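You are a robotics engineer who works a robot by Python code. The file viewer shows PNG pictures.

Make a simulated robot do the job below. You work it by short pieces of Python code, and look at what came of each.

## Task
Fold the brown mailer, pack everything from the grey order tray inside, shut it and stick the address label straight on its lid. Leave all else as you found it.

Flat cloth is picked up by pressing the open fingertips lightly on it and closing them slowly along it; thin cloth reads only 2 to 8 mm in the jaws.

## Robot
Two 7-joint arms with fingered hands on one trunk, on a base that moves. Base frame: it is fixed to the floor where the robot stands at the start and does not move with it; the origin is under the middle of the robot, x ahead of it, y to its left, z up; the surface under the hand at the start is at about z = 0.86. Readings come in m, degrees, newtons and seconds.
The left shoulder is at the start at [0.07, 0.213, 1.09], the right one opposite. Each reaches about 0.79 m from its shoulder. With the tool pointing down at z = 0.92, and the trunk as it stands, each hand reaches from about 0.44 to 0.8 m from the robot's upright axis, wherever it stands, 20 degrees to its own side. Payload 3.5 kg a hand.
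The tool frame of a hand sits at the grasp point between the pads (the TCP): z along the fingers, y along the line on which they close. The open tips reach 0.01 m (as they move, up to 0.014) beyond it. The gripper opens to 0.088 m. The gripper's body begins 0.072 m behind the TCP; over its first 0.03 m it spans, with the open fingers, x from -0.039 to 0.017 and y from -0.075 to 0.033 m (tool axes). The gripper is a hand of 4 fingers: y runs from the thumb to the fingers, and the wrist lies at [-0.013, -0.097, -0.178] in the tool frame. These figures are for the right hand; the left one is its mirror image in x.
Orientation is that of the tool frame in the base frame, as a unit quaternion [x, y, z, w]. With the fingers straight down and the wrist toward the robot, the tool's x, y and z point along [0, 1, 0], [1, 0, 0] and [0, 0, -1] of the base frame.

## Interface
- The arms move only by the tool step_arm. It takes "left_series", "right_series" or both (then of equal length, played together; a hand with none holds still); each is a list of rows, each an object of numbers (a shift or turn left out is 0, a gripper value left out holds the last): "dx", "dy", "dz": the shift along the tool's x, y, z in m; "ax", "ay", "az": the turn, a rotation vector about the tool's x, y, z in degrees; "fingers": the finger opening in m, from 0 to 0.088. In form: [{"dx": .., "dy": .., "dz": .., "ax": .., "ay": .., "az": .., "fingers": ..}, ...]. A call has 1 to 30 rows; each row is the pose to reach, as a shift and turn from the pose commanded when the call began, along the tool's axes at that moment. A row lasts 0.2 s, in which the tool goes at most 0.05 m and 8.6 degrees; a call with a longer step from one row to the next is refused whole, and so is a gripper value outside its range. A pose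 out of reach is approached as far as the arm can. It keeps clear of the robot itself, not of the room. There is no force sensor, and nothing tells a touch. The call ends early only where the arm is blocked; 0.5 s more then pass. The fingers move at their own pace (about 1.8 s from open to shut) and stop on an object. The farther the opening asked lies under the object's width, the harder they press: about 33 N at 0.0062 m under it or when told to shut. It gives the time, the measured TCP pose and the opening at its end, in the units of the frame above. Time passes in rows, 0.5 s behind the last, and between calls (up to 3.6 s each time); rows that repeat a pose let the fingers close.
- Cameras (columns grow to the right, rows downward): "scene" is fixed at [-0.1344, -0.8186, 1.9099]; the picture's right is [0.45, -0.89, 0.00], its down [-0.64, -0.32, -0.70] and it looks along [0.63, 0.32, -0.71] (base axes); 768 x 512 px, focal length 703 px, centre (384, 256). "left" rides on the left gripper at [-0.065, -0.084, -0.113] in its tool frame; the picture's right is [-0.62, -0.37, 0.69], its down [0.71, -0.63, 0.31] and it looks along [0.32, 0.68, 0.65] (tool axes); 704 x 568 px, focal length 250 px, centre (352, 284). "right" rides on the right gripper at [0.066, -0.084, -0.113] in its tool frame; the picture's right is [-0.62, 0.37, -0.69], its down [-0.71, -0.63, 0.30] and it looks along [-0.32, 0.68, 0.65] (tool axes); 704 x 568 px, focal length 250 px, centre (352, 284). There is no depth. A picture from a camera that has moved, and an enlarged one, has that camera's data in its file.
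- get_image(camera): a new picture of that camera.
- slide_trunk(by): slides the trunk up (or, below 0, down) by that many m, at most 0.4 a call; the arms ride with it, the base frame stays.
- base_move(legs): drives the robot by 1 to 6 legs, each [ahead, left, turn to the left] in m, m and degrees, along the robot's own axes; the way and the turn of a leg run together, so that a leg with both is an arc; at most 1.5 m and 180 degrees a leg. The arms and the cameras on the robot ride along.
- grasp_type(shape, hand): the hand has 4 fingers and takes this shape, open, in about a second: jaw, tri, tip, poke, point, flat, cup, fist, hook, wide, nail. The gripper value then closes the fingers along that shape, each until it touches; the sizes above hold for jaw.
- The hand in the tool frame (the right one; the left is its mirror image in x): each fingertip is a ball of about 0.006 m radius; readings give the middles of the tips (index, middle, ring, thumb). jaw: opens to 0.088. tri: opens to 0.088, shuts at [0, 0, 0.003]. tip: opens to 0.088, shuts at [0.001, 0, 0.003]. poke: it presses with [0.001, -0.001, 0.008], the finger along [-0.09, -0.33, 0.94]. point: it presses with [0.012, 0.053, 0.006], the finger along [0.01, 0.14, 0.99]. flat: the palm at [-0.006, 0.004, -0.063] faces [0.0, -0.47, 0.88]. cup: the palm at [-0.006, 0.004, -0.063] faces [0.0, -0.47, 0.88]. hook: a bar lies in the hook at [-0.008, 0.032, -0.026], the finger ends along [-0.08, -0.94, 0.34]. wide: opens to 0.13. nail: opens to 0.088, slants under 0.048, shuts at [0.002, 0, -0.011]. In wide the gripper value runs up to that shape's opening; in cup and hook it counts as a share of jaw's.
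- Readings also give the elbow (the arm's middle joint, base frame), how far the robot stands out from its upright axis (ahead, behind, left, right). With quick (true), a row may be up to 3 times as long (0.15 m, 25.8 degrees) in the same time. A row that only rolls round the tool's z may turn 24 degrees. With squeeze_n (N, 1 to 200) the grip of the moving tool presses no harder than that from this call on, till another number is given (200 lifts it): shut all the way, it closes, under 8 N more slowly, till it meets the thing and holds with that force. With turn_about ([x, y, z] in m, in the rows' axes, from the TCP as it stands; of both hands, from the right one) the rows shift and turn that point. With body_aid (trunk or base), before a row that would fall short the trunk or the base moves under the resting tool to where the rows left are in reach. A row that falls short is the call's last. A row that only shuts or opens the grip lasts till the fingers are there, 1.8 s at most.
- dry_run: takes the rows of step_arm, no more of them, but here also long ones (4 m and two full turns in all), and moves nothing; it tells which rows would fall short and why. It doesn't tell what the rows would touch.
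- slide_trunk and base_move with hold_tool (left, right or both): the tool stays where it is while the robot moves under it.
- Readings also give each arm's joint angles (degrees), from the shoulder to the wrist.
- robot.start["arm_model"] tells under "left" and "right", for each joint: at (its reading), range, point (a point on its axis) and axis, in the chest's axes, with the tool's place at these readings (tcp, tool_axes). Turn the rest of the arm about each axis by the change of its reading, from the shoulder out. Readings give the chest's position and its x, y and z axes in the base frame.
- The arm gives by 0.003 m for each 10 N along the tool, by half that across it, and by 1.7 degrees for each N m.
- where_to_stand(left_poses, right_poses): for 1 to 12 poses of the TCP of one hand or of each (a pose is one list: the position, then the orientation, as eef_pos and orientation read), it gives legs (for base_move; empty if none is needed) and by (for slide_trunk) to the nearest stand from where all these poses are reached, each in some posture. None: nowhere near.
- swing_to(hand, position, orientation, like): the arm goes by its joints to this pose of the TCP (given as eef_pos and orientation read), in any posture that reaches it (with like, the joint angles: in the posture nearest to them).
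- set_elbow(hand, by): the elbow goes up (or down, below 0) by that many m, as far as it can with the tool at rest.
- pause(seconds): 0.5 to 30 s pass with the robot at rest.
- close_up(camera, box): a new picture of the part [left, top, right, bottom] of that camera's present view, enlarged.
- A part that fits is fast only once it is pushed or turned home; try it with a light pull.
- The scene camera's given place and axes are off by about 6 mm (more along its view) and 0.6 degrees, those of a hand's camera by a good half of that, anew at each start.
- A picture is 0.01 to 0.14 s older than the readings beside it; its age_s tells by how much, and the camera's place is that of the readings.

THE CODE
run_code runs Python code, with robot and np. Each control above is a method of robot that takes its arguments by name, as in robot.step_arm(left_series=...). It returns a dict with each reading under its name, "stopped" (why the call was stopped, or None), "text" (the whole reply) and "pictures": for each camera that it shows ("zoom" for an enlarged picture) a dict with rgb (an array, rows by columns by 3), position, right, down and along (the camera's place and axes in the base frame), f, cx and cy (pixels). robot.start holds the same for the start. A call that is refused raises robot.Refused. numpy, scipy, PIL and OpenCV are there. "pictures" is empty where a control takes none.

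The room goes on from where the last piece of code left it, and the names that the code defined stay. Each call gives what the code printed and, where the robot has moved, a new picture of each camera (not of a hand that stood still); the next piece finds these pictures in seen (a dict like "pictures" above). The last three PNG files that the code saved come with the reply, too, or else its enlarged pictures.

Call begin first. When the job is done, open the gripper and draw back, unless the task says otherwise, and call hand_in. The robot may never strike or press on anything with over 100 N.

Request:
begin()

```text
The code runs in /workdir/runs/start0.
clock: 0.0
left_eef_pos: [0.5387, -0.059, 1.1499]
left_orientation: [0.707, 0.707, 0.0, -0.001]
left_gripper_width: 0.0877
left_shape: jaw
left_fingertips: [[-0.0053, 0.0491, 0.0021], [0.0095, 0.05, 0.003], [0.0221, 0.0501, -0.0003], [0.0006, -0.0497, 0.0008]]
left_joint angles: [150.6, -14.7, 50.4, 62.1, 57.7, -40.6, -9.4]
left_elbow: [0.223, 0.1138, 1.3236]
right_eef_pos: [0.3832, -0.4283, 1.1343]
right_orientation: [0.707, 0.708, -0.001, -0.001]
right_gripper_width: 0.0878
right_shape: jaw
right_fingertips: [[0.0054, 0.0486, 0.0021], [-0.0092, 0.0502, 0.0031], [-0.0224, 0.0497, -0.0003], [-0.0004, -0.0495, 0.0006]]
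right_joint angles: [169.8, -2.8, -66.3, 107.3, -56.5, -34.7, -15.8]
right_elbow: [0.1323, -0.2226, 1.3769]
trunk travel left (down, up): [-0.653, 0.187]
robot x, y, heading: [0.0006, -0.001, -0.0]
stands out: [0.602, 0.265, 0.276, 0.485]
chest position: [0.0019, -0.0024, 1.0896]
chest axes: [[1.0, 0.0, -0.0024], [0.0, 1.0, 0.0015], [0.0024, -0.0015, 1.0]]
at 0 s; pictures: scene, right, left
```

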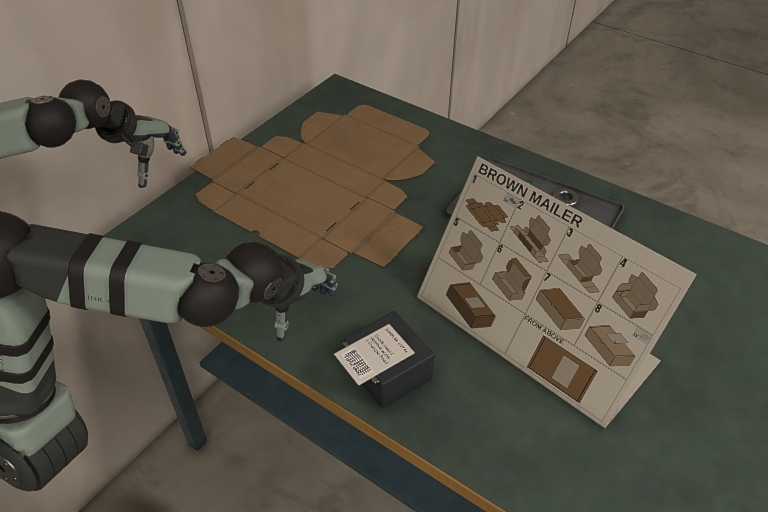

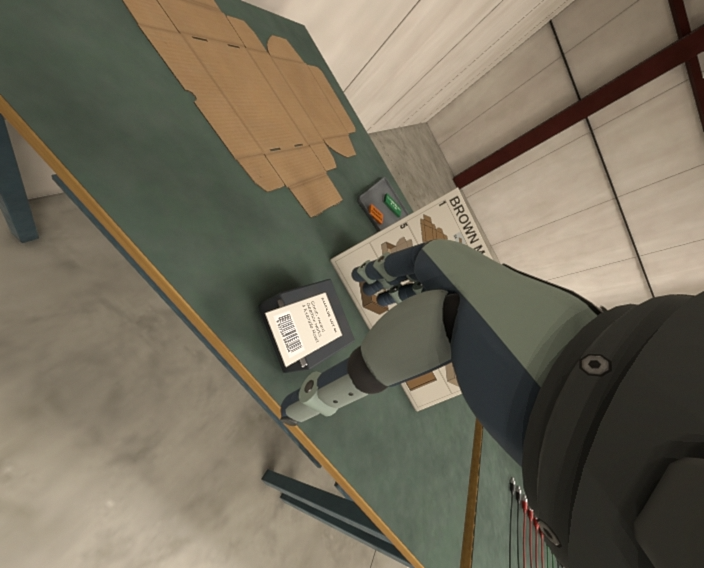

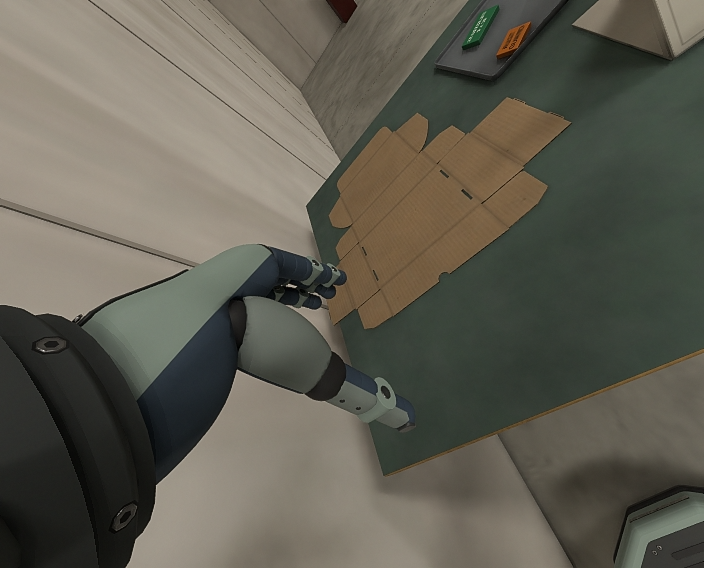

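```python
import json, time
from PIL import Image
print(robot.start.keys())
print(robot.start['arm_model'])
def sv(p,name):
    Image.fromarray(p['rgb'].astype(np.uint8)).save(name)
r=robot.close_up(camera='scene',box=[410,145,700,435]); z=r['pictures']['zoom']; sv(z,'card.png'); print(z['rgb'].shape,{k:v for k,v in z.items() if k!='rgb'})
r=robot.close_up(camera='scene',box=[180,90,450,280]); zb=r['pictures']['zoom']; sv(zb,'blank.png'); print(zb['rgb'].shape,{k:v for k,v in zb.items() if k!='rgb'})
r=robot.close_up(camera='scene',box=[320,300,450,415]); zl=r['pictures']['zoom']; sv(zl,'label.png')
```

```text
dict_keys(['stopped', 'text', 'clock', 'left_eef_pos', 'left_orientation', 'left_gripper_width', 'left_shape', 'left_fingertips', 'left_joint angles', 'left_elbow', 'right_eef_pos', 'right_orientation', 'right_gripper_width', 'right_shape', 'right_fingertips', 'right_joint angles', 'right_elbow', 'trunk travel left (down, up)', 'robot x, y, heading', 'stands out', 'chest position', 'chest axes', 'pictures', 'arm_model'])
{'left': {'at': [150.6, -14.74, 50.39, 62.11, 57.71, -40.65, -9.36], 'range': [[-66.0, 170.0], [-23.0, 147.0], [-147.0, 147.0], [2.0, 144.0], [-84.0, 84.0], [-115.0, 115.0], [-172.0, 172.0]], 'point': [[0.0674, 0.147, 0.0001], [0.0674, 0.2145, 0.0], [0.1093, 0.1921, 0.0747], [0.2202, 0.1182, 0.2352], [0.3652, -0.0505, 0.2564], [0.4354, -0.0428, 0.2408], [0.4687, -0.0429, 0.197]], 'axis': [[0.0, -1.0, 0.0015], [-0.8724, 0.0007, 0.4888], [-0.4727, 0.2532, -0.8441], [0.7515, 0.6162, -0.2359], [0.2024, 0.1251, 0.9713], [0.1294, -0.9865, 0.1001], [-0.6047, 0.0015, 0.7965]], 'slides': [False, False, False, False, False, False, False], 'tcp': [0.5329, -0.0558, 0.0634], 'tool_axes': [[0.0001, 1.0, -0.0018], [1.0, -0.0001, 0.0036], [0.0036, -0.0018, -1.0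]]}, 'right': {'at': [169.82, -2.85, -66.29, 107.27, -56.48, -34.66, -15.84], 'range': [[-66.0, 170.0], [-23.0, 147.0], [-147.0, 147.0], [2.0, 144.0], [-84.0, 84.0], [-115.0, 115.0], [-172.0, 172.0]], 'point': [[0.0674, -0.1438, 0.0005], [0.0674, -0.2113, 0.0006], [0.0828, -0.2067, 0.0877], [0.1305, -0.2226, 0.2901], [0.2128, -0.4259, 0.2473], [0.2802, -0.4372, 0.2239], [0.3135, -0.4373, 0.1801]], 'axis': [[0.0, -1.0, 0.0015], [0.9847, -0.0003, -0.1743], [0.1741, 0.0512, 0.9834], [0.8981, 0.4014, -0.1799], [-0.2862, 0.2227, -0.9319], [-0.2175, -0.9623, -0.1632], [0.6048, -0.0016, -0.7964]], 'slides': [False, False, False, False, False, False, False], 'tcp': [0.3778, -0.425, 0.0464], 'tool_axes': [[0.0001, 1.0, -0.0019], [1.0, -0.0001, 0.0037], [0.0037, -0.0019, -1.0]]}}
(512, 768, 3) {'position': array([-0.1344, -0.8186,  1.9099]), 'right': array([ 0.4517, -0.8922,  0.    ]), 'down': array([-0.6365, -0.3222, -0.7007]), 'along': array([ 0.6252,  0.3165, -0.7134]), 'f': 1241.8, 'cx': 90.0, 'cy': 196.0, 'age_s': 0.102}
(512, 768, 3) {'position': array([-0.1344, -0.8186,  1.9099]), 'right': array([ 0.4517, -0.8922,  0.    ]), 'down': array([-0.6365, -0.3222, -0.7007]), 'along': array([ 0.6252,  0.3165, -0.7134]), 'f': 1895.4, 'cx': 569.9, 'cy': 447.3, 'age_s': 0.102}
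at 0 s; pictures: card.png, blank.png, label.png
```

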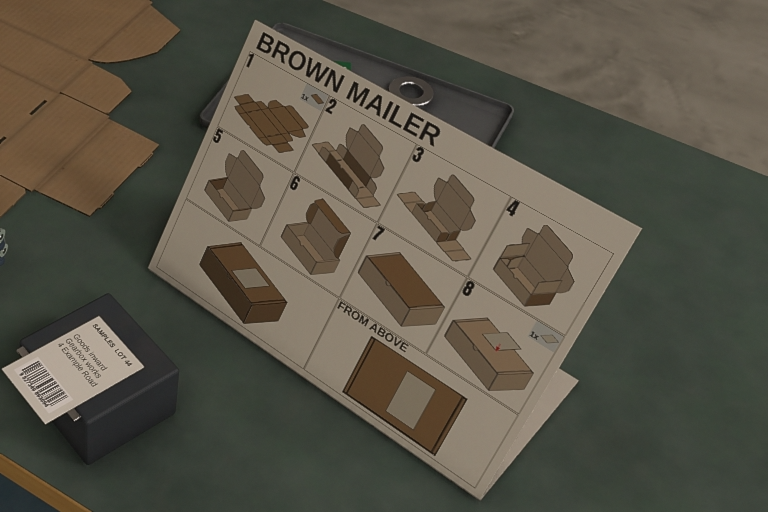

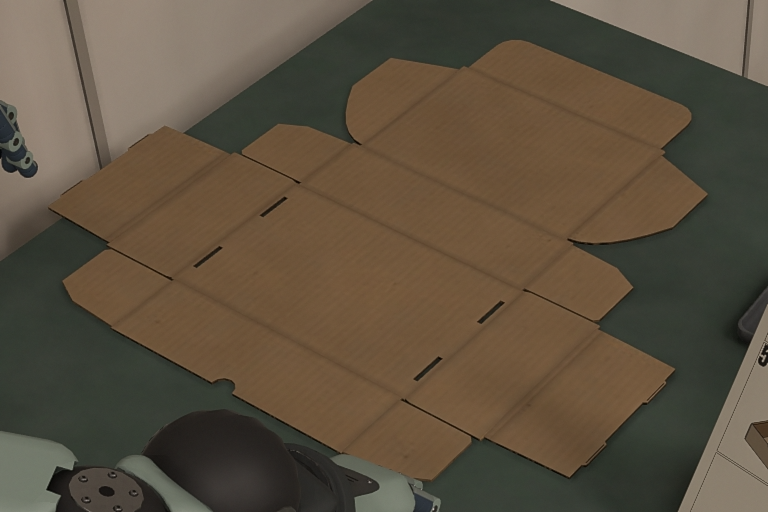

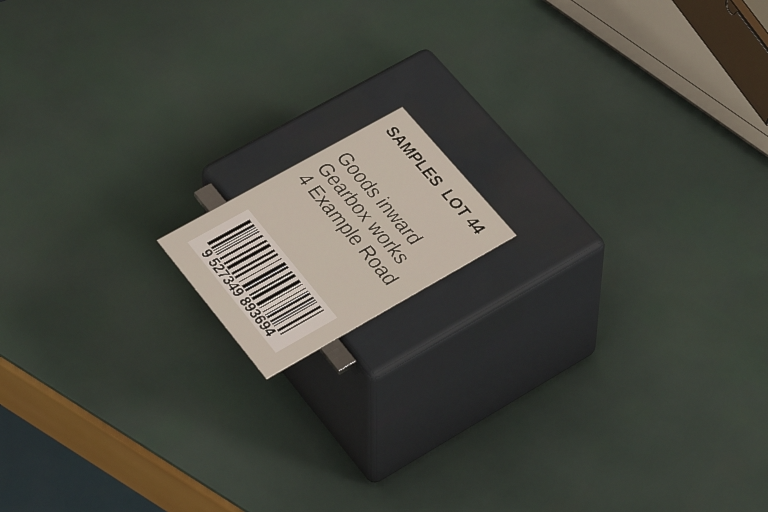

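```python
for i,b in enumerate([[455,185,565,265],[540,220,675,330],[435,225,545,330]]):
    r=robot.close_up(camera='scene',box=b); sv(r['pictures']['zoom'],f'c{i}.png')
```

```text
at 0 s; pictures: c0.png, c1.png, c2.png
```

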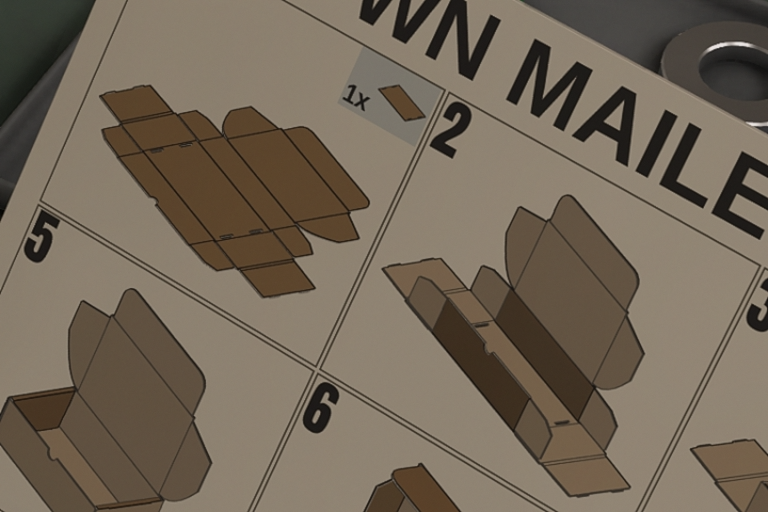

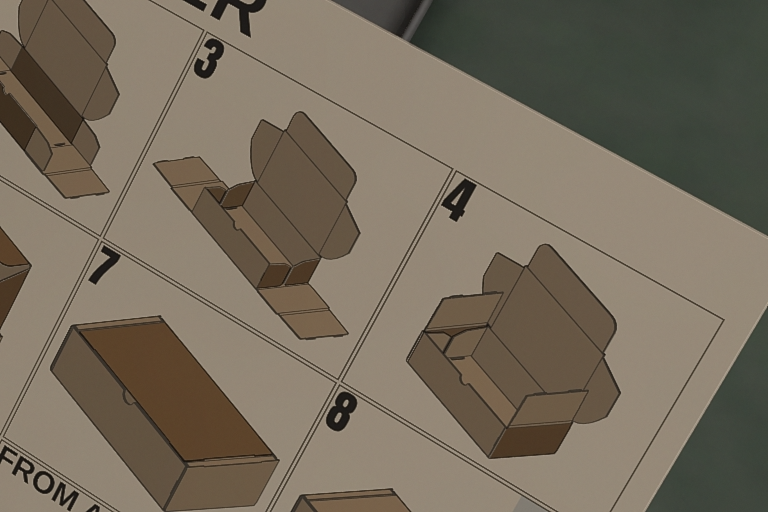

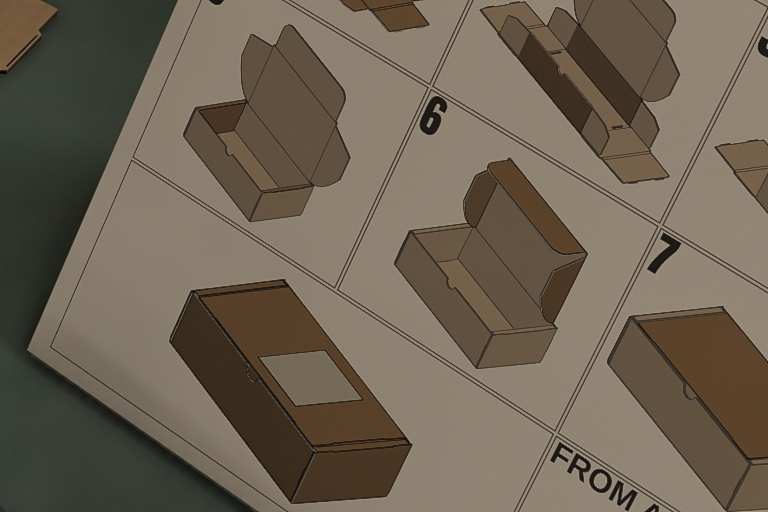

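```python
for i,b in enumerate([[525,275,655,375],[505,310,625,410]]):
    r=robot.close_up(camera='scene',box=b); sv(r['pictures']['zoom'],f'd{i}.png')
r=robot.close_up(camera='left',box=[420,0,600,110]); sv(r['pictures']['zoom'],f'd2.png')
```

```text
at 0 s; pictures: d0.png, d1.png, d2.png
```

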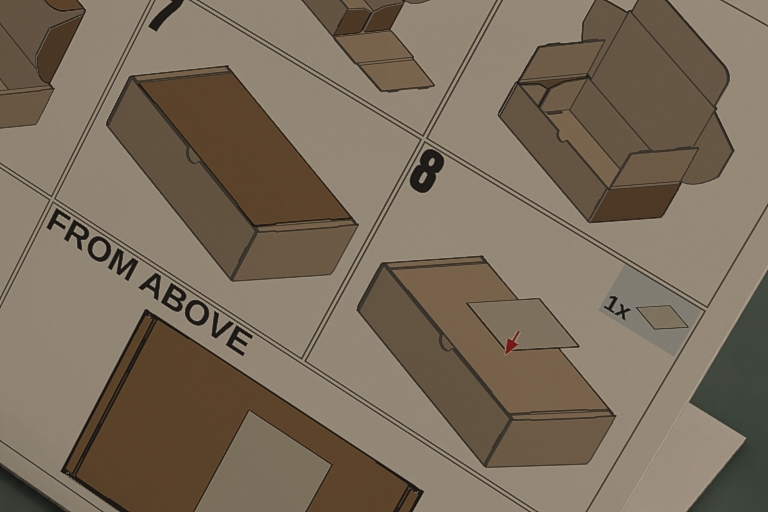

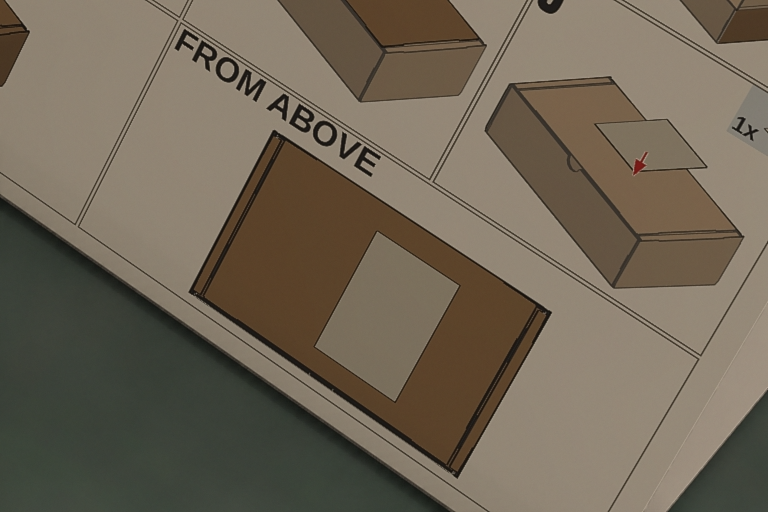

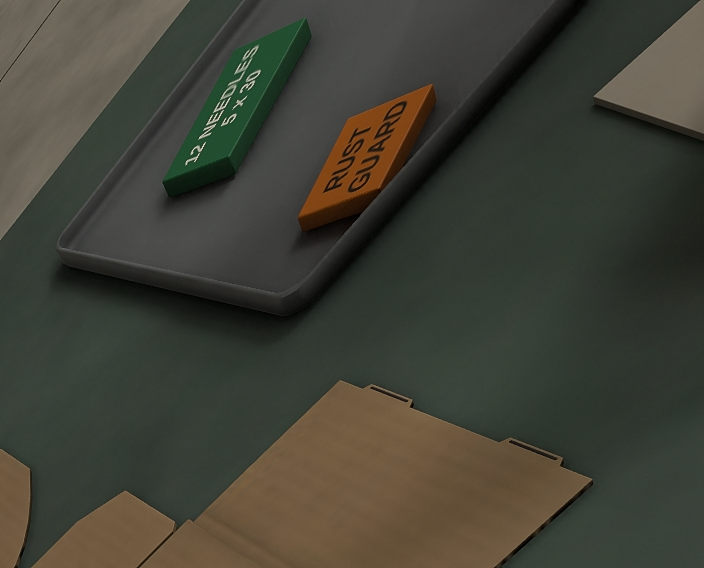

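```python
import cv2
from scipy.spatial.transform import Rotation as Rot, Slerp
np.set_printoptions(precision=4,suppress=True,linewidth=160)
def ray(p,u,v):
    d=np.array(p['along'])+np.array(p['right'])*(u-p['cx'])/p['f']+np.array(p['down'])*(v-p['cy'])/p['f']
    return np.array(p['position'],float),d/np.linalg.norm(d)
def onz(p,u,v,z):
    o,d=ray(p,u,v); return o+d*(z-o[2])/d[2]
def onplane(p,u,v,p0,n):
    o,d=ray(p,u,v); return o+d*np.dot(np.array(p0)-o,n)/np.dot(d,n)
def proj(p,X):
    X=np.array(X,float)-np.array(p['position']); 
    w=X@np.array(p['along'])
    return np.stack([p['cx']+p['f']*(X@np.array(p['right']))/w, p['cy']+p['f']*(X@np.array(p['down']))/w],-1)
def tri(*obs):
    A=np.zeros((3,3));b=np.zeros(3);rs=[]
    for p,u,v in obs:
        o,d=ray(p,u,v); M=np.eye(3)-np.outer(d,d); A+=M;b+=M@o; rs.append((o,M))
    X=np.linalg.solve(A,b)
    return X,[round(float(np.linalg.norm(M@(X-o))),4) for o,M in rs]
def ortho(p,x0,x1,y0,y1,z,res=0.0006,grid=0.05):
    # top view: image up = +x, image right = -y
    H=int((x1-x0)/res);W=int((y1-y0)/res)
    xs=x1-(np.arange(H))*res; ys=y1-np.arange(W)*res
    P=np.stack([np.repeat(xs[:,None],W,1),np.repeat(ys[None],H,0),np.full((H,W),z)],-1)
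    uv=proj(p,P).astype(np.float32)
    im=cv2.remap(p['rgb'].astype(np.uint8),uv[...,0]-0.5,uv[...,1]-0.5,cv2.INTER_CUBIC)
    im=np.clip(im.astype(float)*1.5,0,255).astype(np.uint8)
    if grid:
        for x in np.arange(np.ceil(x0/grid)*grid,x1,grid):
            r=int(round((x1-x)/res)); cv2.line(im,(0,r),(12,r),(255,255,0),1); cv2.putText(im,'%.2f'%x,(14,r+4),0,0.4,(255,255,0),1)
            for y in np.arange(np.ceil(y0/grid)*grid,y1,grid):
                c=int(round((y1-y)/res)); cv2.drawMarker(im,(c,r),(0,255,255),cv2.MARKER_CROSS,5,1)
        for y in np.arange(np.ceil(y0/grid)*grid,y1,grid):
            c=int(round((y1-y)/res)); cv2.line(im,(c,0),(c,12),(255,255,0),1); cv2.putText(im,'%.2f'%y,(c-14,24),0,0.4,(255,255,0),1)
    return im
S0=robot.start['pictures']
Image.fromarray(ortho(zb,0.40,0.97,-0.32,0.42,0.863,0.0007)).save('o1.png')
Image.fromarray(ortho(S0['left'],0.40,0.97,-0.32,0.42,0.863,0.0007)).save('o2.png')
Image.fromarray(ortho(S0['scene'],0.1,1.2,-1.1,0.5,0.86,0.0015,0.1)).save('o3.png')
```

```text
at 0 s; pictures: o1.png, o2.png, o3.png
```

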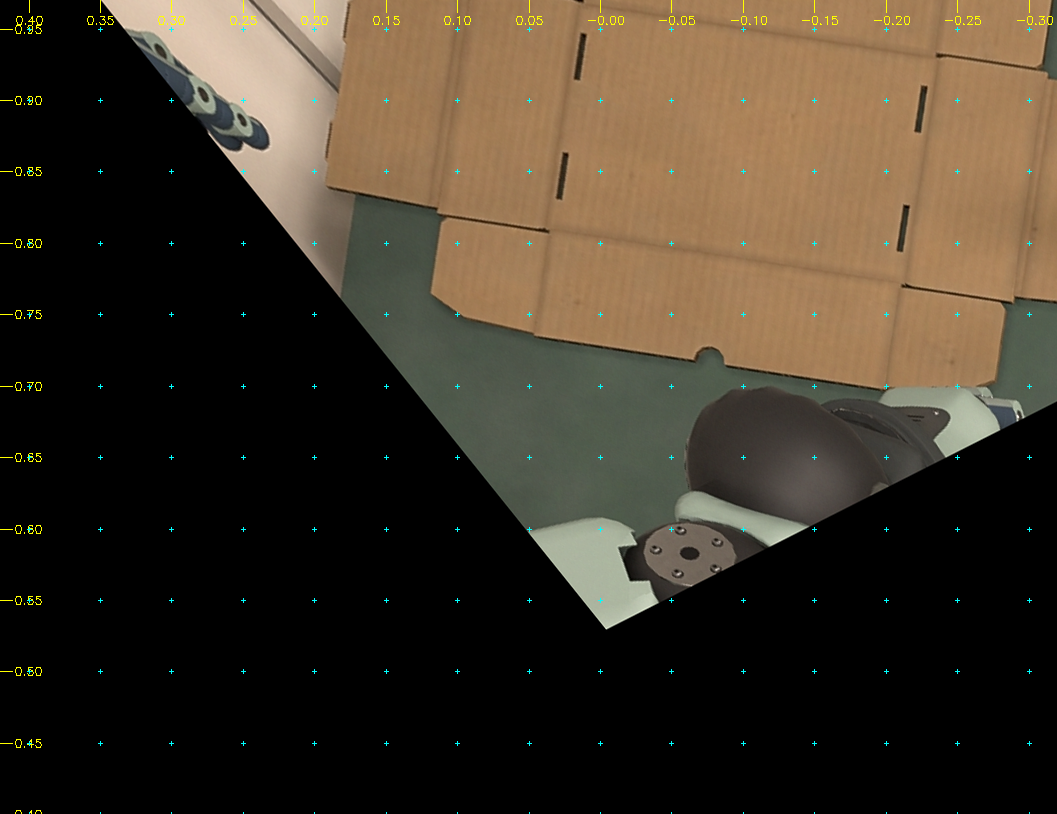

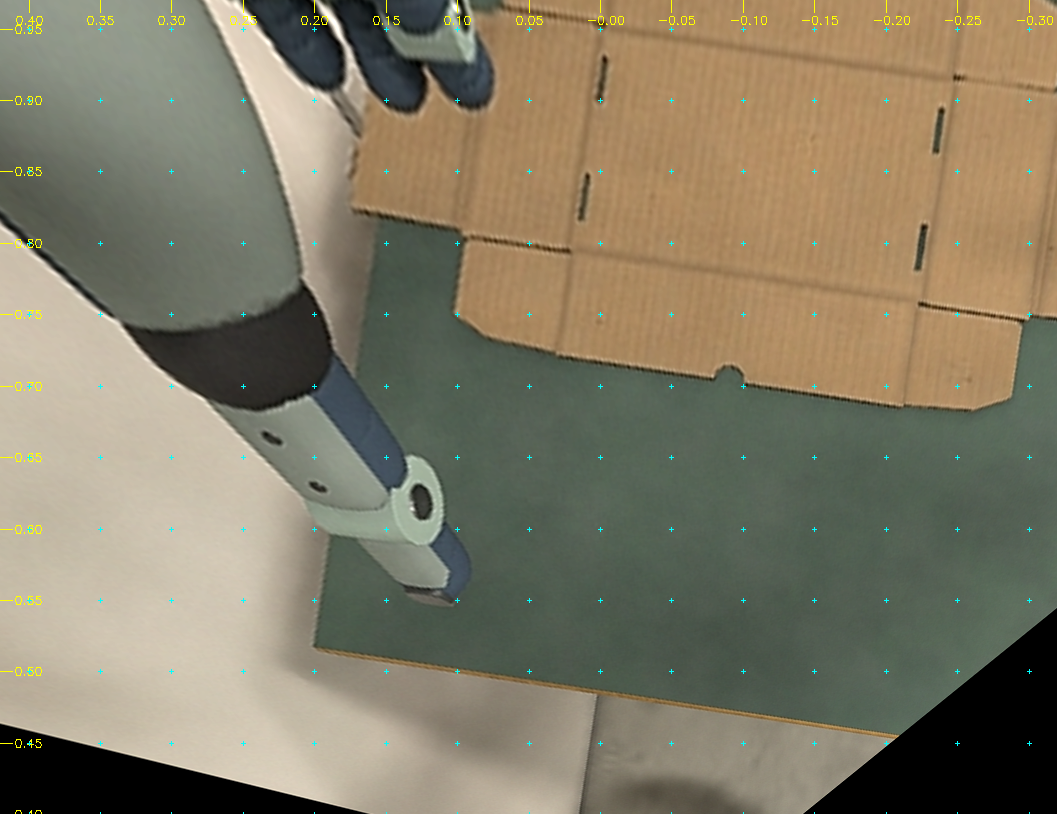

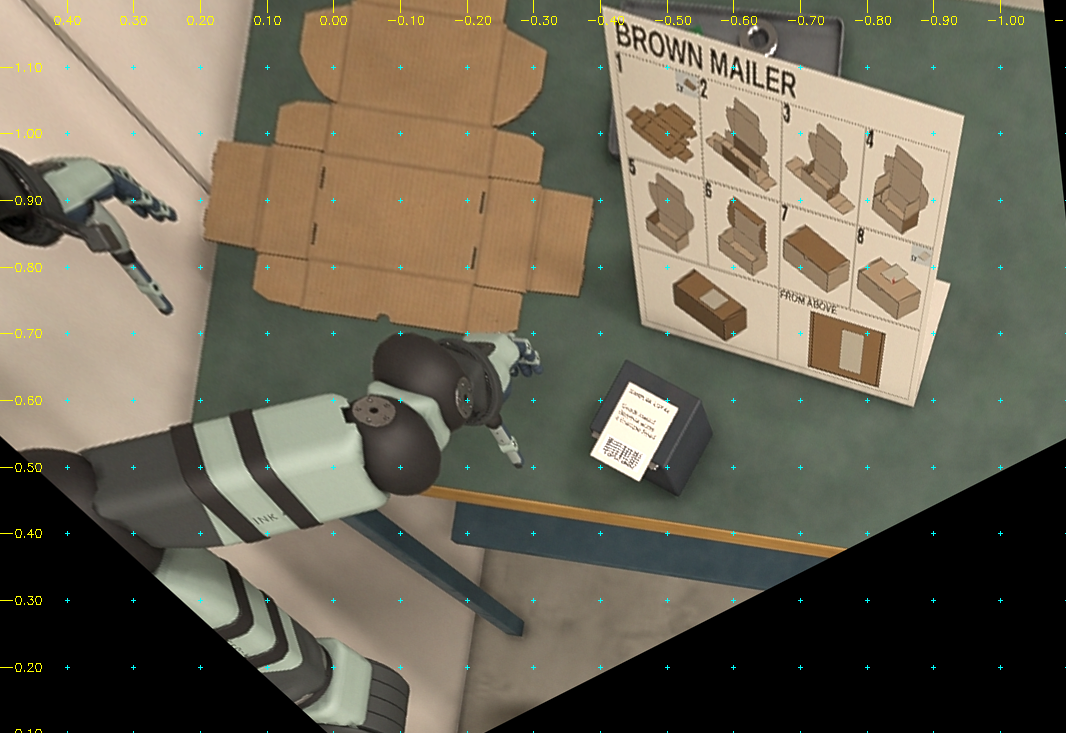

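```python
Image.fromarray(ortho(zb,0.65,1.3,-0.42,0.25,0.863,0.0007)).save('o1.png')
Image.fromarray(ortho(S0['left'],0.65,1.3,-0.62,0.25,0.863,0.0008)).save('o2.png')
Image.fromarray(ortho(S0['right'],0.35,1.3,-0.7,0.25,0.863,0.001)).save('o3.png')
```

```text
at 0 s; pictures: o1.png, o2.png, o3.png
```

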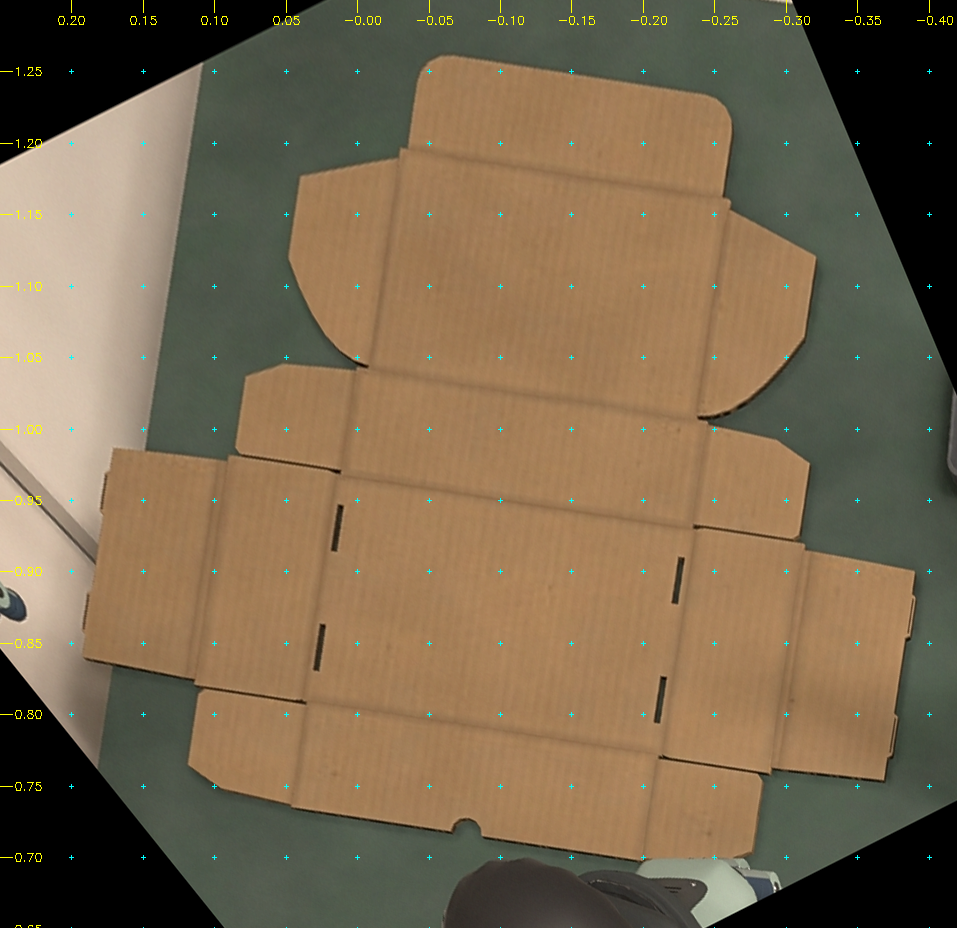

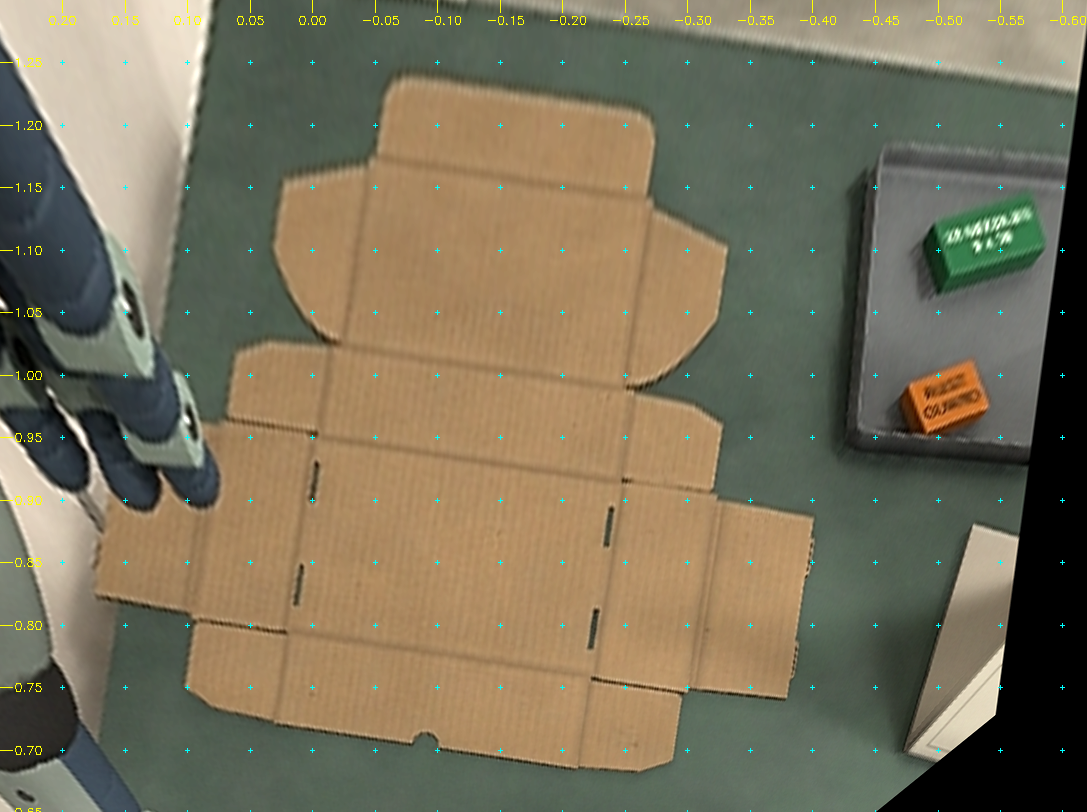

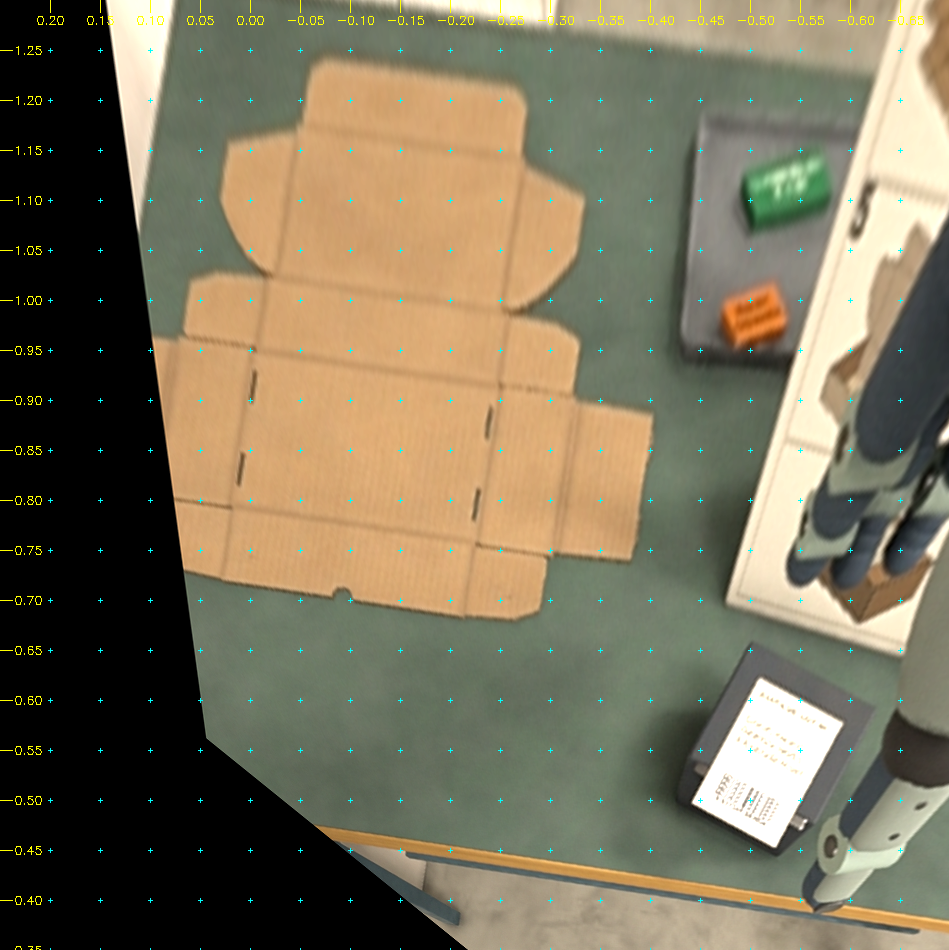

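```python
ST=dict(robot.start)
CMD={}
def meas(h,r=None):
    r=r or ST
    return np.array(r[h+'_eef_pos'],float),Rot.from_quat(r[h+'_orientation'])
def sync(h=None):
    for k in ([h] if h else ['left','right']): CMD[k]=meas(k)
sync()
def upd(r):
    for k,v in r.items():
        if k!='pictures': ST[k]=v
    return r
def rowof(h,p,R,f=None,base=None):
    p0,R0=base or CMD[h]
    d=R0.inv().apply(np.array(p)-p0); a=np.degrees((R0.inv()*R).as_rotvec())
    row=dict(dx=float(d[0]),dy=float(d[1]),dz=float(d[2]),ax=float(a[0]),ay=float(a[1]),az=float(a[2]))
    if f is not None: row['fingers']=float(f)
    return row
r=robot.dry_run(left_series=[rowof('left',CMD['left'][0]+[0,0.2,0],CMD['left'][1])])
print(r)
r=robot.dry_run(left_series=[rowof('left',CMD['left'][0]+[0.4,0.2,0],CMD['left'][1])])
print(r)
print(robot.start['text'])
```

```text
{'stopped': None, 'text': 'every row is in reach\nleft fingertips at the last pose, as now bent (base frame): [[0.586, 0.137, 1.149], [0.587, 0.151, 1.148], [0.587, 0.165, 1.151], [0.487, 0.142, 1.15]]', 'every row is in reach': '', 'left fingertips at the last pose, as now bent (base frame)': [[0.586, 0.137, 1.149], [0.587, 0.151, 1.148], [0.587, 0.165, 1.151], [0.487, 0.142, 1.15]], 'pictures': {}}
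{'stopped': None, 'text': "left hand would fall short: row 1 (row 1: the arm would meet the robot's body; short by 0.421 m and 0.0 degrees; no clear posture reaches the last pose from here; it does with the base 0.3 m ahead and 0.0 to the left; with body_aid the robot looks for a place from which the rows are in reach)\nleft fingertips at the last pose, as now bent (base frame): [[0.986, 0.137, 1.149], [0.987, 0.151, 1.148], [0.987, 0.165, 1.151], [0.887, 0.142, 1.15]]", 'left hand would fall short': "row 1 (row 1: the arm would meet the robot's body; short by 0.421 m and 0.0 degrees; no clear posture reaches the last pose from here; it does with the base 0.3 m ahead and 0.0 to the left; with body_aid the robot looks for a place from which the rows are in reach)", 'left fingertips at the last pose, as now bent (base frame)': [[0.986, 0.137, 1.149], [0.987, 0.151, 1.148], [0.987, 0.165, 1.151], [0.887, 0.142, 1.15]], 'pictures': {}}
clock: 0.0
left_eef_pos: [0.5387, -0.059, 1.1499]
left_orientation: [0.707, 0.707, 0.0, -0.001]
left_gripper_width: 0.0877
left_shape: jaw
left_fingertips: [[-0.0053, 0.0491, 0.0021], [0.0095, 0.05, 0.003], [0.0221, 0.0501, -0.0003], [0.0006, -0.0497, 0.0008]]
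left_joint angles: [150.6, -14.7, 50.4, 62.1, 57.7, -40.6, -9.4]
left_elbow: [0.223, 0.1138, 1.3236]
right_eef_pos: [0.3832, -0.4283, 1.1343]
right_orientation: [0.707, 0.708, -0.001, -0.001]
right_gripper_width: 0.0878
right_shape: jaw
right_fingertips: [[0.0054, 0.0486, 0.0021], [-0.0092, 0.0502, 0.0031], [-0.0224, 0.0497, -0.0003], [-0.0004, -0.0495, 0.0006]]
right_joint angles: [169.8, -2.8, -66.3, 107.3, -56.5, -34.7, -15.8]
right_elbow: [0.1323, -0.2226, 1.3769]
trunk travel left (down, up): [-0.653, 0.187]
robot x, y, heading: [0.0006, -0.001, -0.0]
stands out: [0.602, 0.265, 0.276, 0.485]
chest position: [0.0019, -0.0024, 1.0896]
chest axes: [[1.0, 0.0, -0.0024], [0.0, 1.0, 0.0015], [0.0024, -0.0015, 1.0]]
at 0 s; pictures: scene
```

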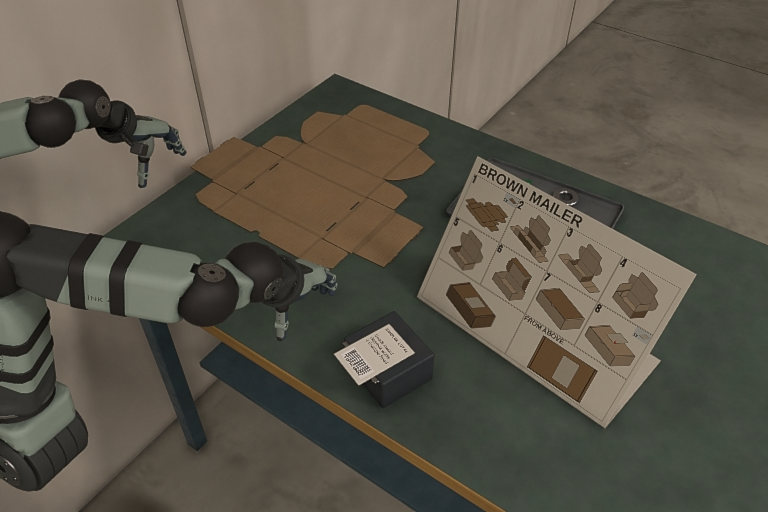

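```python
sc=S0['scene']
TH=np.radians(-8.6)
U=np.array([np.cos(TH),np.sin(TH),0]);V=np.array([-np.sin(TH),np.cos(TH),0]);Z=np.array([0,0,1.])
def T(u,v,z): return U*u+V*v+Z*z
def toT(X): X=np.array(X); return np.stack([X@U,X@V,X[...,2]],-1)
for n,(u,v,z) in dict(wall1=(82,510,0),wall2=(480,128,0),wall3=(610,3,0),farleft=(335,74,.86),faredge=(767,243,.86),front=(505,511,.86),front2=(205,325,.86),leftedge=(105,235,.86),legfoot=(198,448,0),
   cardA=(418,296,.86),cardB=(605,428,.86),cardC=(660,360,.86)).items():
    print(n,toT(onz(sc,u,v,z)))
L0=S0['left'];R0=S0['right']
print('corner',toT(onz(L0,384,474,.86)),toT(onz(L0,703,350,.86)),toT(onz(L0,307,205,.86)))
print('right cam front edge',toT(onz(R0,0,97,.86)),toT(onz(R0,420,565,.86)),'right end',toT(onz(R0,475,425,.86)),toT(onz(R0,465,565,.86)))
print('shelf corner',tri((sc,200,362),(R0,53,176)))
print('card top',tri((sc,478,157),(R0,458,188)))
r=robot.close_up(camera='left',box=[544,400,704,568]); sv(r['pictures']['zoom'],'a.png')
r=robot.close_up(camera='scene',box=[0,250,300,512]); sv(r['pictures']['zoom'],'b.png')
r=robot.close_up(camera='scene',box=[90,85,210,200]); sv(r['pictures']['zoom'],'c.png')
```

```text
wall1 [0.2108 0.3696 0.    ]
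wall2 [2.4532 0.3784 0.    ]
wall3 [3.9894 0.3855 0.    ]
farleft [1.3328 0.2957 0.86  ]
faredge [ 1.3346 -0.8737  0.86  ]
front [ 0.4887 -0.7033  0.86  ]
front2 [ 0.4811 -0.0601  0.86  ]
leftedge [0.5325 0.2953 0.86  ]
legfoot [0.536  0.2449 0.    ]
cardA [ 0.7782 -0.3507  0.86  ]
cardB [ 0.7145 -0.771   0.86  ]
cardC [ 0.9051 -0.7966  0.86  ]
corner [0.4838 0.2765 0.86  ] [ 0.4811 -0.1382  0.86  ] [1.308  0.2696 0.86  ]
right cam front edge [0.4787 0.008  0.86  ] [ 0.478  -0.9196  0.86  ] right end [ 0.8729 -1.0642  0.86  ] [ 0.5477 -1.0866  0.86  ]
shelf corner (array([0.6035, 0.0744, 0.4435]), [0.0047, 0.0047])
card top (array([ 0.844 , -0.5157,  1.1281]), [0.0061, 0.0061])
at 0 s; pictures: a.png, b.png, c.png
```

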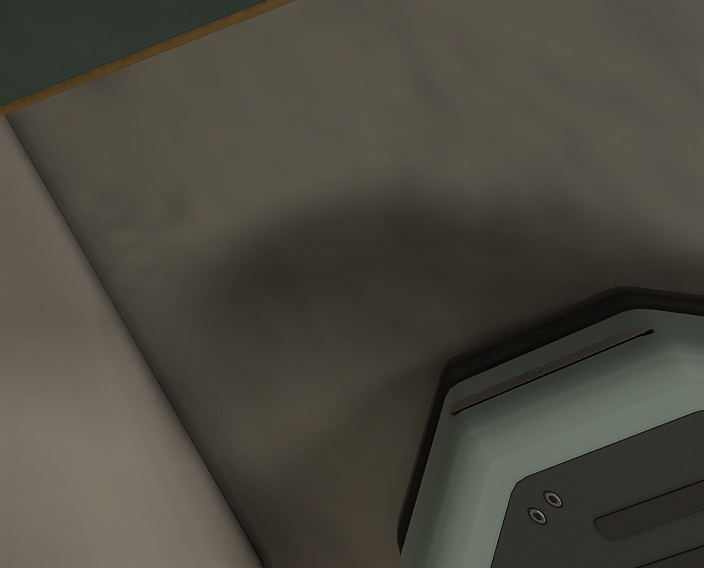

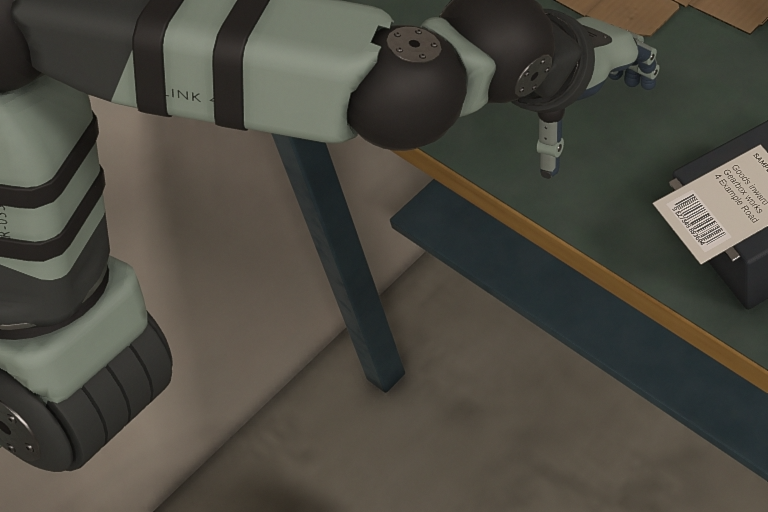

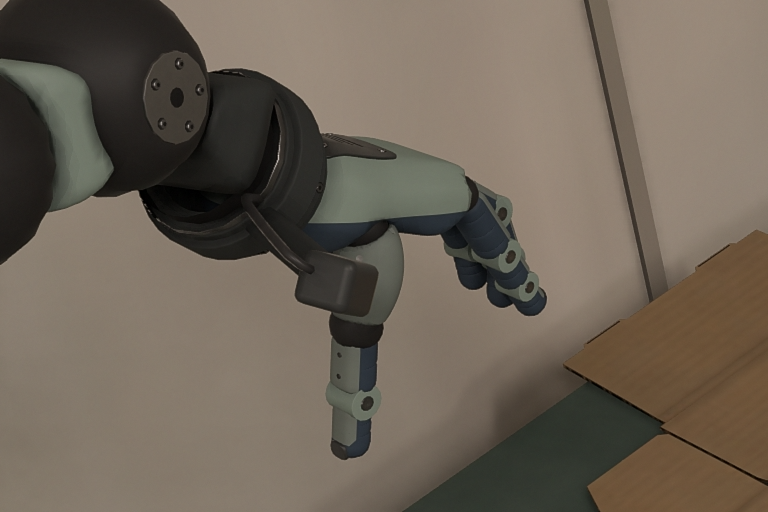

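```python
RDOWN=Rot.from_matrix(np.array([V,U,-Z]).T)   # fingers down, thumb toward robot, square to table
def Rax(axis,deg): return Rot.from_rotvec(np.array(axis,float)/np.linalg.norm(axis)*np.radians(deg))
def ori(yaw=0,pitch=0,roll=0):
    # yaw about table z; pitch>0: tool z tips toward tool +y (fingers side); roll>0: tool z tips toward tool +x
    return Rax(Z,yaw)*RDOWN*Rax([0,1,0],roll)*Rax([1,0,0],-pitch)
def interp(a,b,n):
    (p0,R0),(p1,R1)=a,b
    rv=(R0.inv()*R1).as_rotvec()
    return [(p0+(p1-p0)*k/n,R0*Rot.from_rotvec(rv*k/n)) for k in range(1,n+1)]
def nsteps(a,b,ds,da):
    return max(1,int(np.ceil(np.linalg.norm(a[0]-b[0])/ds-1e-6)),int(np.ceil(np.degrees((a[1].inv()*b[1]).magnitude())/da-1e-6)))
def status(r=None):
    r=r or ST
    for h in ['left','right']:
        p,R=meas(h,r); pc,Rc=CMD[h]
        print(h[0].upper(),'T',toT(p),'err',toT(p-pc)*1000//0.1/10,'deg %.1f'%np.degrees((Rc.inv()*R).magnitude()),'w',r[h+'_gripper_width'],'q',r[h+'_joint angles'],'elb',toT(r[h+'_elbow']).round(2))
def run(paths,fing=None,**kw):
    # paths: {hand:[(p,R) or (p,R,f)]} equal lengths
    n=len(next(iter(paths.values())))
    r=None
    for s in range(0,n,30):
        args={}
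        for h,pl in paths.items():
            args[h+'_series']=[rowof(h,w[0],w[1],w[2] if len(w)>2 else (fing or {}).get(h)) for w in pl[s:s+30]]
        r=upd(robot.step_arm(**args,**kw))
        global LAST; LAST=r
        short=('short' in r['text'])
        if r['stopped'] or short:
            print('!!',r['stopped'],[l for l in r['text'].split('\n') if 'short' in l or 'block' in l])
            for h in paths: sync(h)
            raise RuntimeError('stopped')
        for h,pl in paths.items():
            w=pl[s:s+30][-1]; CMD[h]=(np.array(w[0],float),w[1])
    return r
def go(left=None,right=None,ds=0.025,da=6,fl=None,fr=None,**kw):
    # each: one (p,R) or a list of them (same count), p or R None = keep
    tg={h:(w if isinstance(w,list) else [w]) for h,w in (('left',left),('right',right)) if w is not None}
    cur={h:CMD[h] for h in tg}; paths={h:[] for h in tg}
    m=max(len(w) for w in tg.values())
    for i in range(m):
        nx={}
        for h in tg:
            w=tg[h][min(i,len(tg[h])-1)]
            nx[h]=(cur[h][0] if w[0] is None else np.array(w[0],float),cur[h][1] if w[1] is None else w[1])
        n=max(nsteps(cur[h],nx[h],ds,da) for h in tg)
        for h in tg: paths[h]+=interp(cur[h],nx[h],n); cur[h]=nx[h]
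    return run(paths,fing={'left':fl,'right':fr},**kw)
def grip(h,f,n=1,**kw):
    return run({h:[CMD[h]]*n},fing={h:f},**kw)
def shape(h,s): return upd(robot.grasp_type(shape=s,hand=h))
def dry(h,wps):
    r=robot.dry_run(**{h+'_series':[rowof(h,w[0],w[1]) for w in wps]}); return r['text'].split('\n')[0]
def pic(c): return robot.get_image(camera=c)['pictures'][c]
def zoom(c,box,name=None,gain=1.4):
    z=robot.close_up(camera=c,box=[int(round(b)) for b in box])['pictures']['zoom']
    if name: Image.fromarray(np.clip(z['rgb']*float(gain),0,255).astype(np.uint8)).save(name)
    return z
def zoomat(c,X,half,name=None,gain=1.4):
    p=sc if c=='scene' else pic(c)
    u,v=proj(p,X); H,W=p['rgb'].shape[:2]
    hw=half; hh=half*H/W
    u=min(max(u,hw),W-hw); v=min(max(v,hh),H-hh)
    return zoom(c,[u-hw,v-hh,u+hw,v+hh],name,gain)
AM=robot.start['arm_model']
def chest(r=None):
    r=r or ST
    return np.array(r['chest position']),Rot.from_matrix(np.array(r['chest axes']).T)
def fk(h,q,ch=None):
    m=AM[h]; R=Rot.identity(); t=np.zeros(3); pts=[];axs=[]
    for i in range(7):
        p=R.apply(m['point'][i])+t; a=R.apply(m['axis'][i]); pts.append(p);axs.append(a)
        Q=Rax(a,q[i]-m['at'][i]); R=Q*R; t=Q.apply(t-p)+p
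    cp,cR=ch or chest()
    return cR.apply(R.apply(m['tcp'])+t)+cp, cR*R*Rot.from_matrix(np.array(m['tool_axes']).T), cR.apply(np.array(pts))+cp, cR.apply(np.array(axs))
print(fk('left',ST['left_joint angles'])[:3])
r=upd(robot.base_move(legs=[[0.0,-0.05,-8.6]])); sync(); print(r['text'])
```

```text
(array([ 0.5352, -0.0582,  1.1519]), Rotation.from_matrix(array([[ 0.0005,  1.    ,  0.0021],
                            [ 1.    , -0.0005, -0.0006],
                            [-0.0006,  0.0021, -1.    ]])), array([[ 0.0693,  0.1446,  1.0898],
       [ 0.0693,  0.2121,  1.0898],
       [ 0.1114,  0.1896,  1.1643],
       [ 0.2227,  0.1156,  1.3245],
       [ 0.3678, -0.053 ,  1.3453],
       [ 0.4379, -0.0453,  1.3295],
       [ 0.4712, -0.0454,  1.2856]]))
clock: 1.7
left_eef_pos: [0.5201, -0.1887, 1.1508]
left_orientation: [0.76, 0.65, 0.001, -0.001]
left_gripper_width: 0.0877
left_shape: jaw
left_fingertips: [[-0.0053, 0.0491, 0.0021], [0.0095, 0.05, 0.003], [0.0221, 0.0501, -0.0003], [0.0006, -0.0497, 0.0008]]
left_joint angles: [150.7, -14.6, 50.4, 62.2, 57.8, -40.7, -9.4]
left_elbow: [0.2337, 0.0319, 1.3266]
right_eef_pos: [0.3099, -0.5302, 1.1336]
right_orientation: [0.759, 0.651, 0.0, -0.001]
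right_gripper_width: 0.0878
right_shape: jaw
right_fingertips: [[0.0054, 0.0486, 0.0021], [-0.0092, 0.0502, 0.0031], [-0.0224, 0.0497, -0.0003], [-0.0004, -0.0495, 0.0006]]
right_joint angles: [169.8, -3.0, -66.2, 107.3, -56.5, -34.8, -15.7]
right_elbow: [0.0926, -0.2924, 1.3795]
trunk travel left (down, up): [-0.653, 0.187]
robot x, y, heading: [-0.001, -0.052, -9.1]
stands out: [0.602, 0.265, 0.276, 0.484]
chest position: [-0.0013, -0.0522, 1.0901]
chest axes: [[0.9883, -0.1526, -0.0023], [0.1526, 0.9883, 0.0013], [0.0021, -0.0016, 1.0]]
at 2 s; pictures: scene, right, left
```

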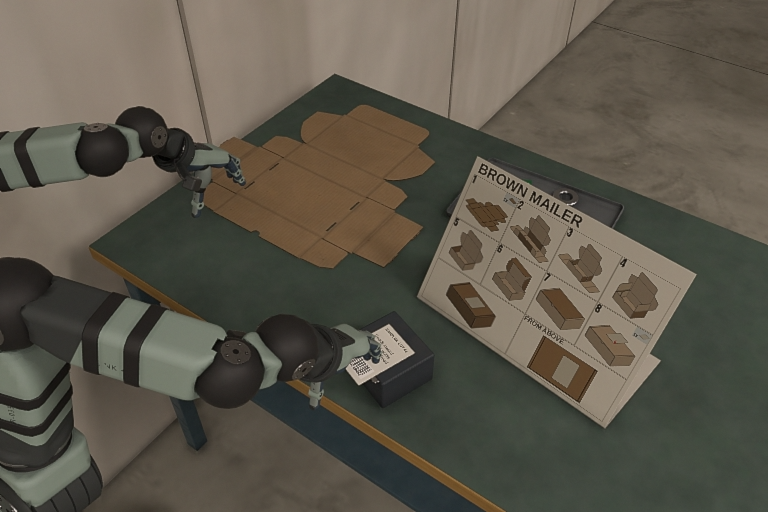

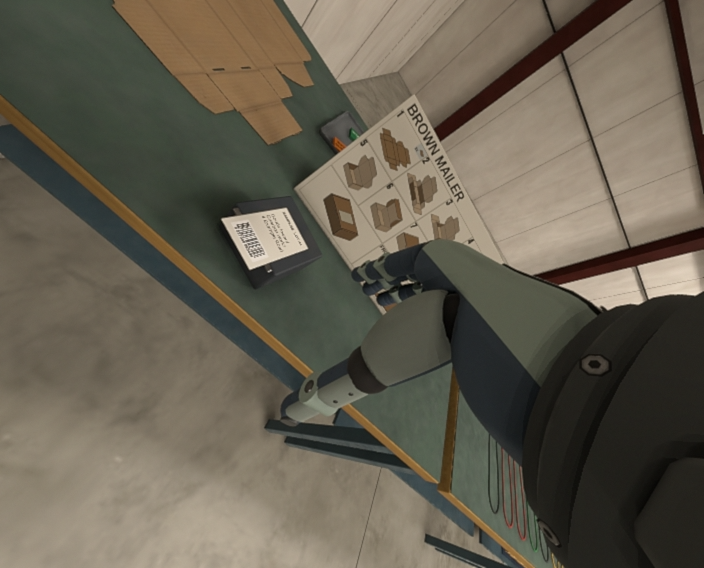

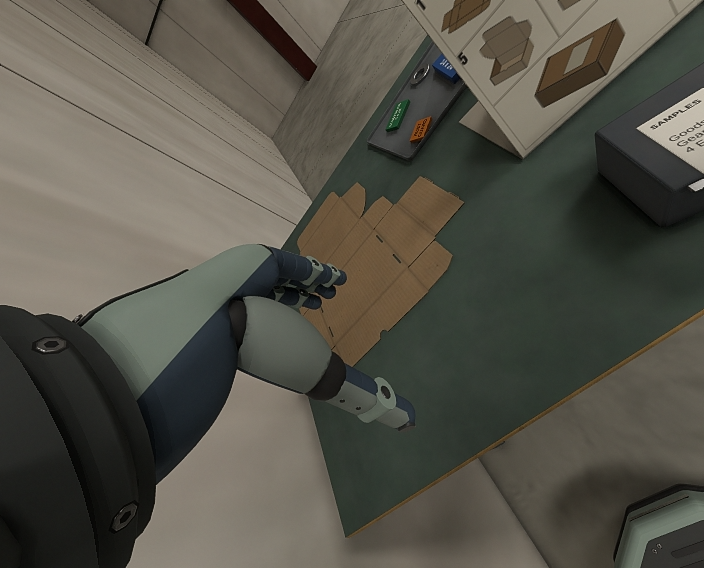

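```python
P=T(0.42,-0.45,1.12)
vd=P-sc['position']; vd/=np.linalg.norm(vd); print(toT(vd))
for yaw,roll in [(-35,-35),(-25,-35),(-40,-45),(-20,-20)]:
    R=ori(yaw,0,roll); print(yaw,roll,toT(R.apply([1,0,0])),dry('right',[(P,R)]))
```

```text
[ 0.4409  0.3887 -0.809 ]
-35 -35 [ 0.4698  0.671  -0.5736] right hand would fall short: row 1 (row 1: the arm would meet the robot's body; short by 0.031 m and 33.0 degrees; another posture of the arm reaches the last pose; with body_aid the robot looks for a place from which the rows are in reach)
-25 -35 [ 0.3462  0.7424 -0.5736] right hand would fall short: row 1 (row 1: the arm would meet the robot's body; short by 0.03 m and 28.0 degrees; another posture of the arm reaches the last pose; with body_aid the robot looks for a place from which the rows are in reach)
-40 -45 [ 0.4545  0.5417 -0.7071] right hand would fall short: row 1 (row 1: the arm would meet the robot's body; short by 0.033 m and 43.0 degrees; another posture of the arm reaches the last pose; with body_aid the robot looks for a place from which the rows are in reach)
-20 -20 [ 0.3214  0.883  -0.342 ] right hand would fall short: row 1 (row 1: the arm would meet the robot's body; short by 0.021 m and 13.0 degrees; the last pose is in reach with the trunk moved by 0.05 m; with body_aid the robot looks for a place from which the rows are in reach)
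at 2 s; pictures: scene
```

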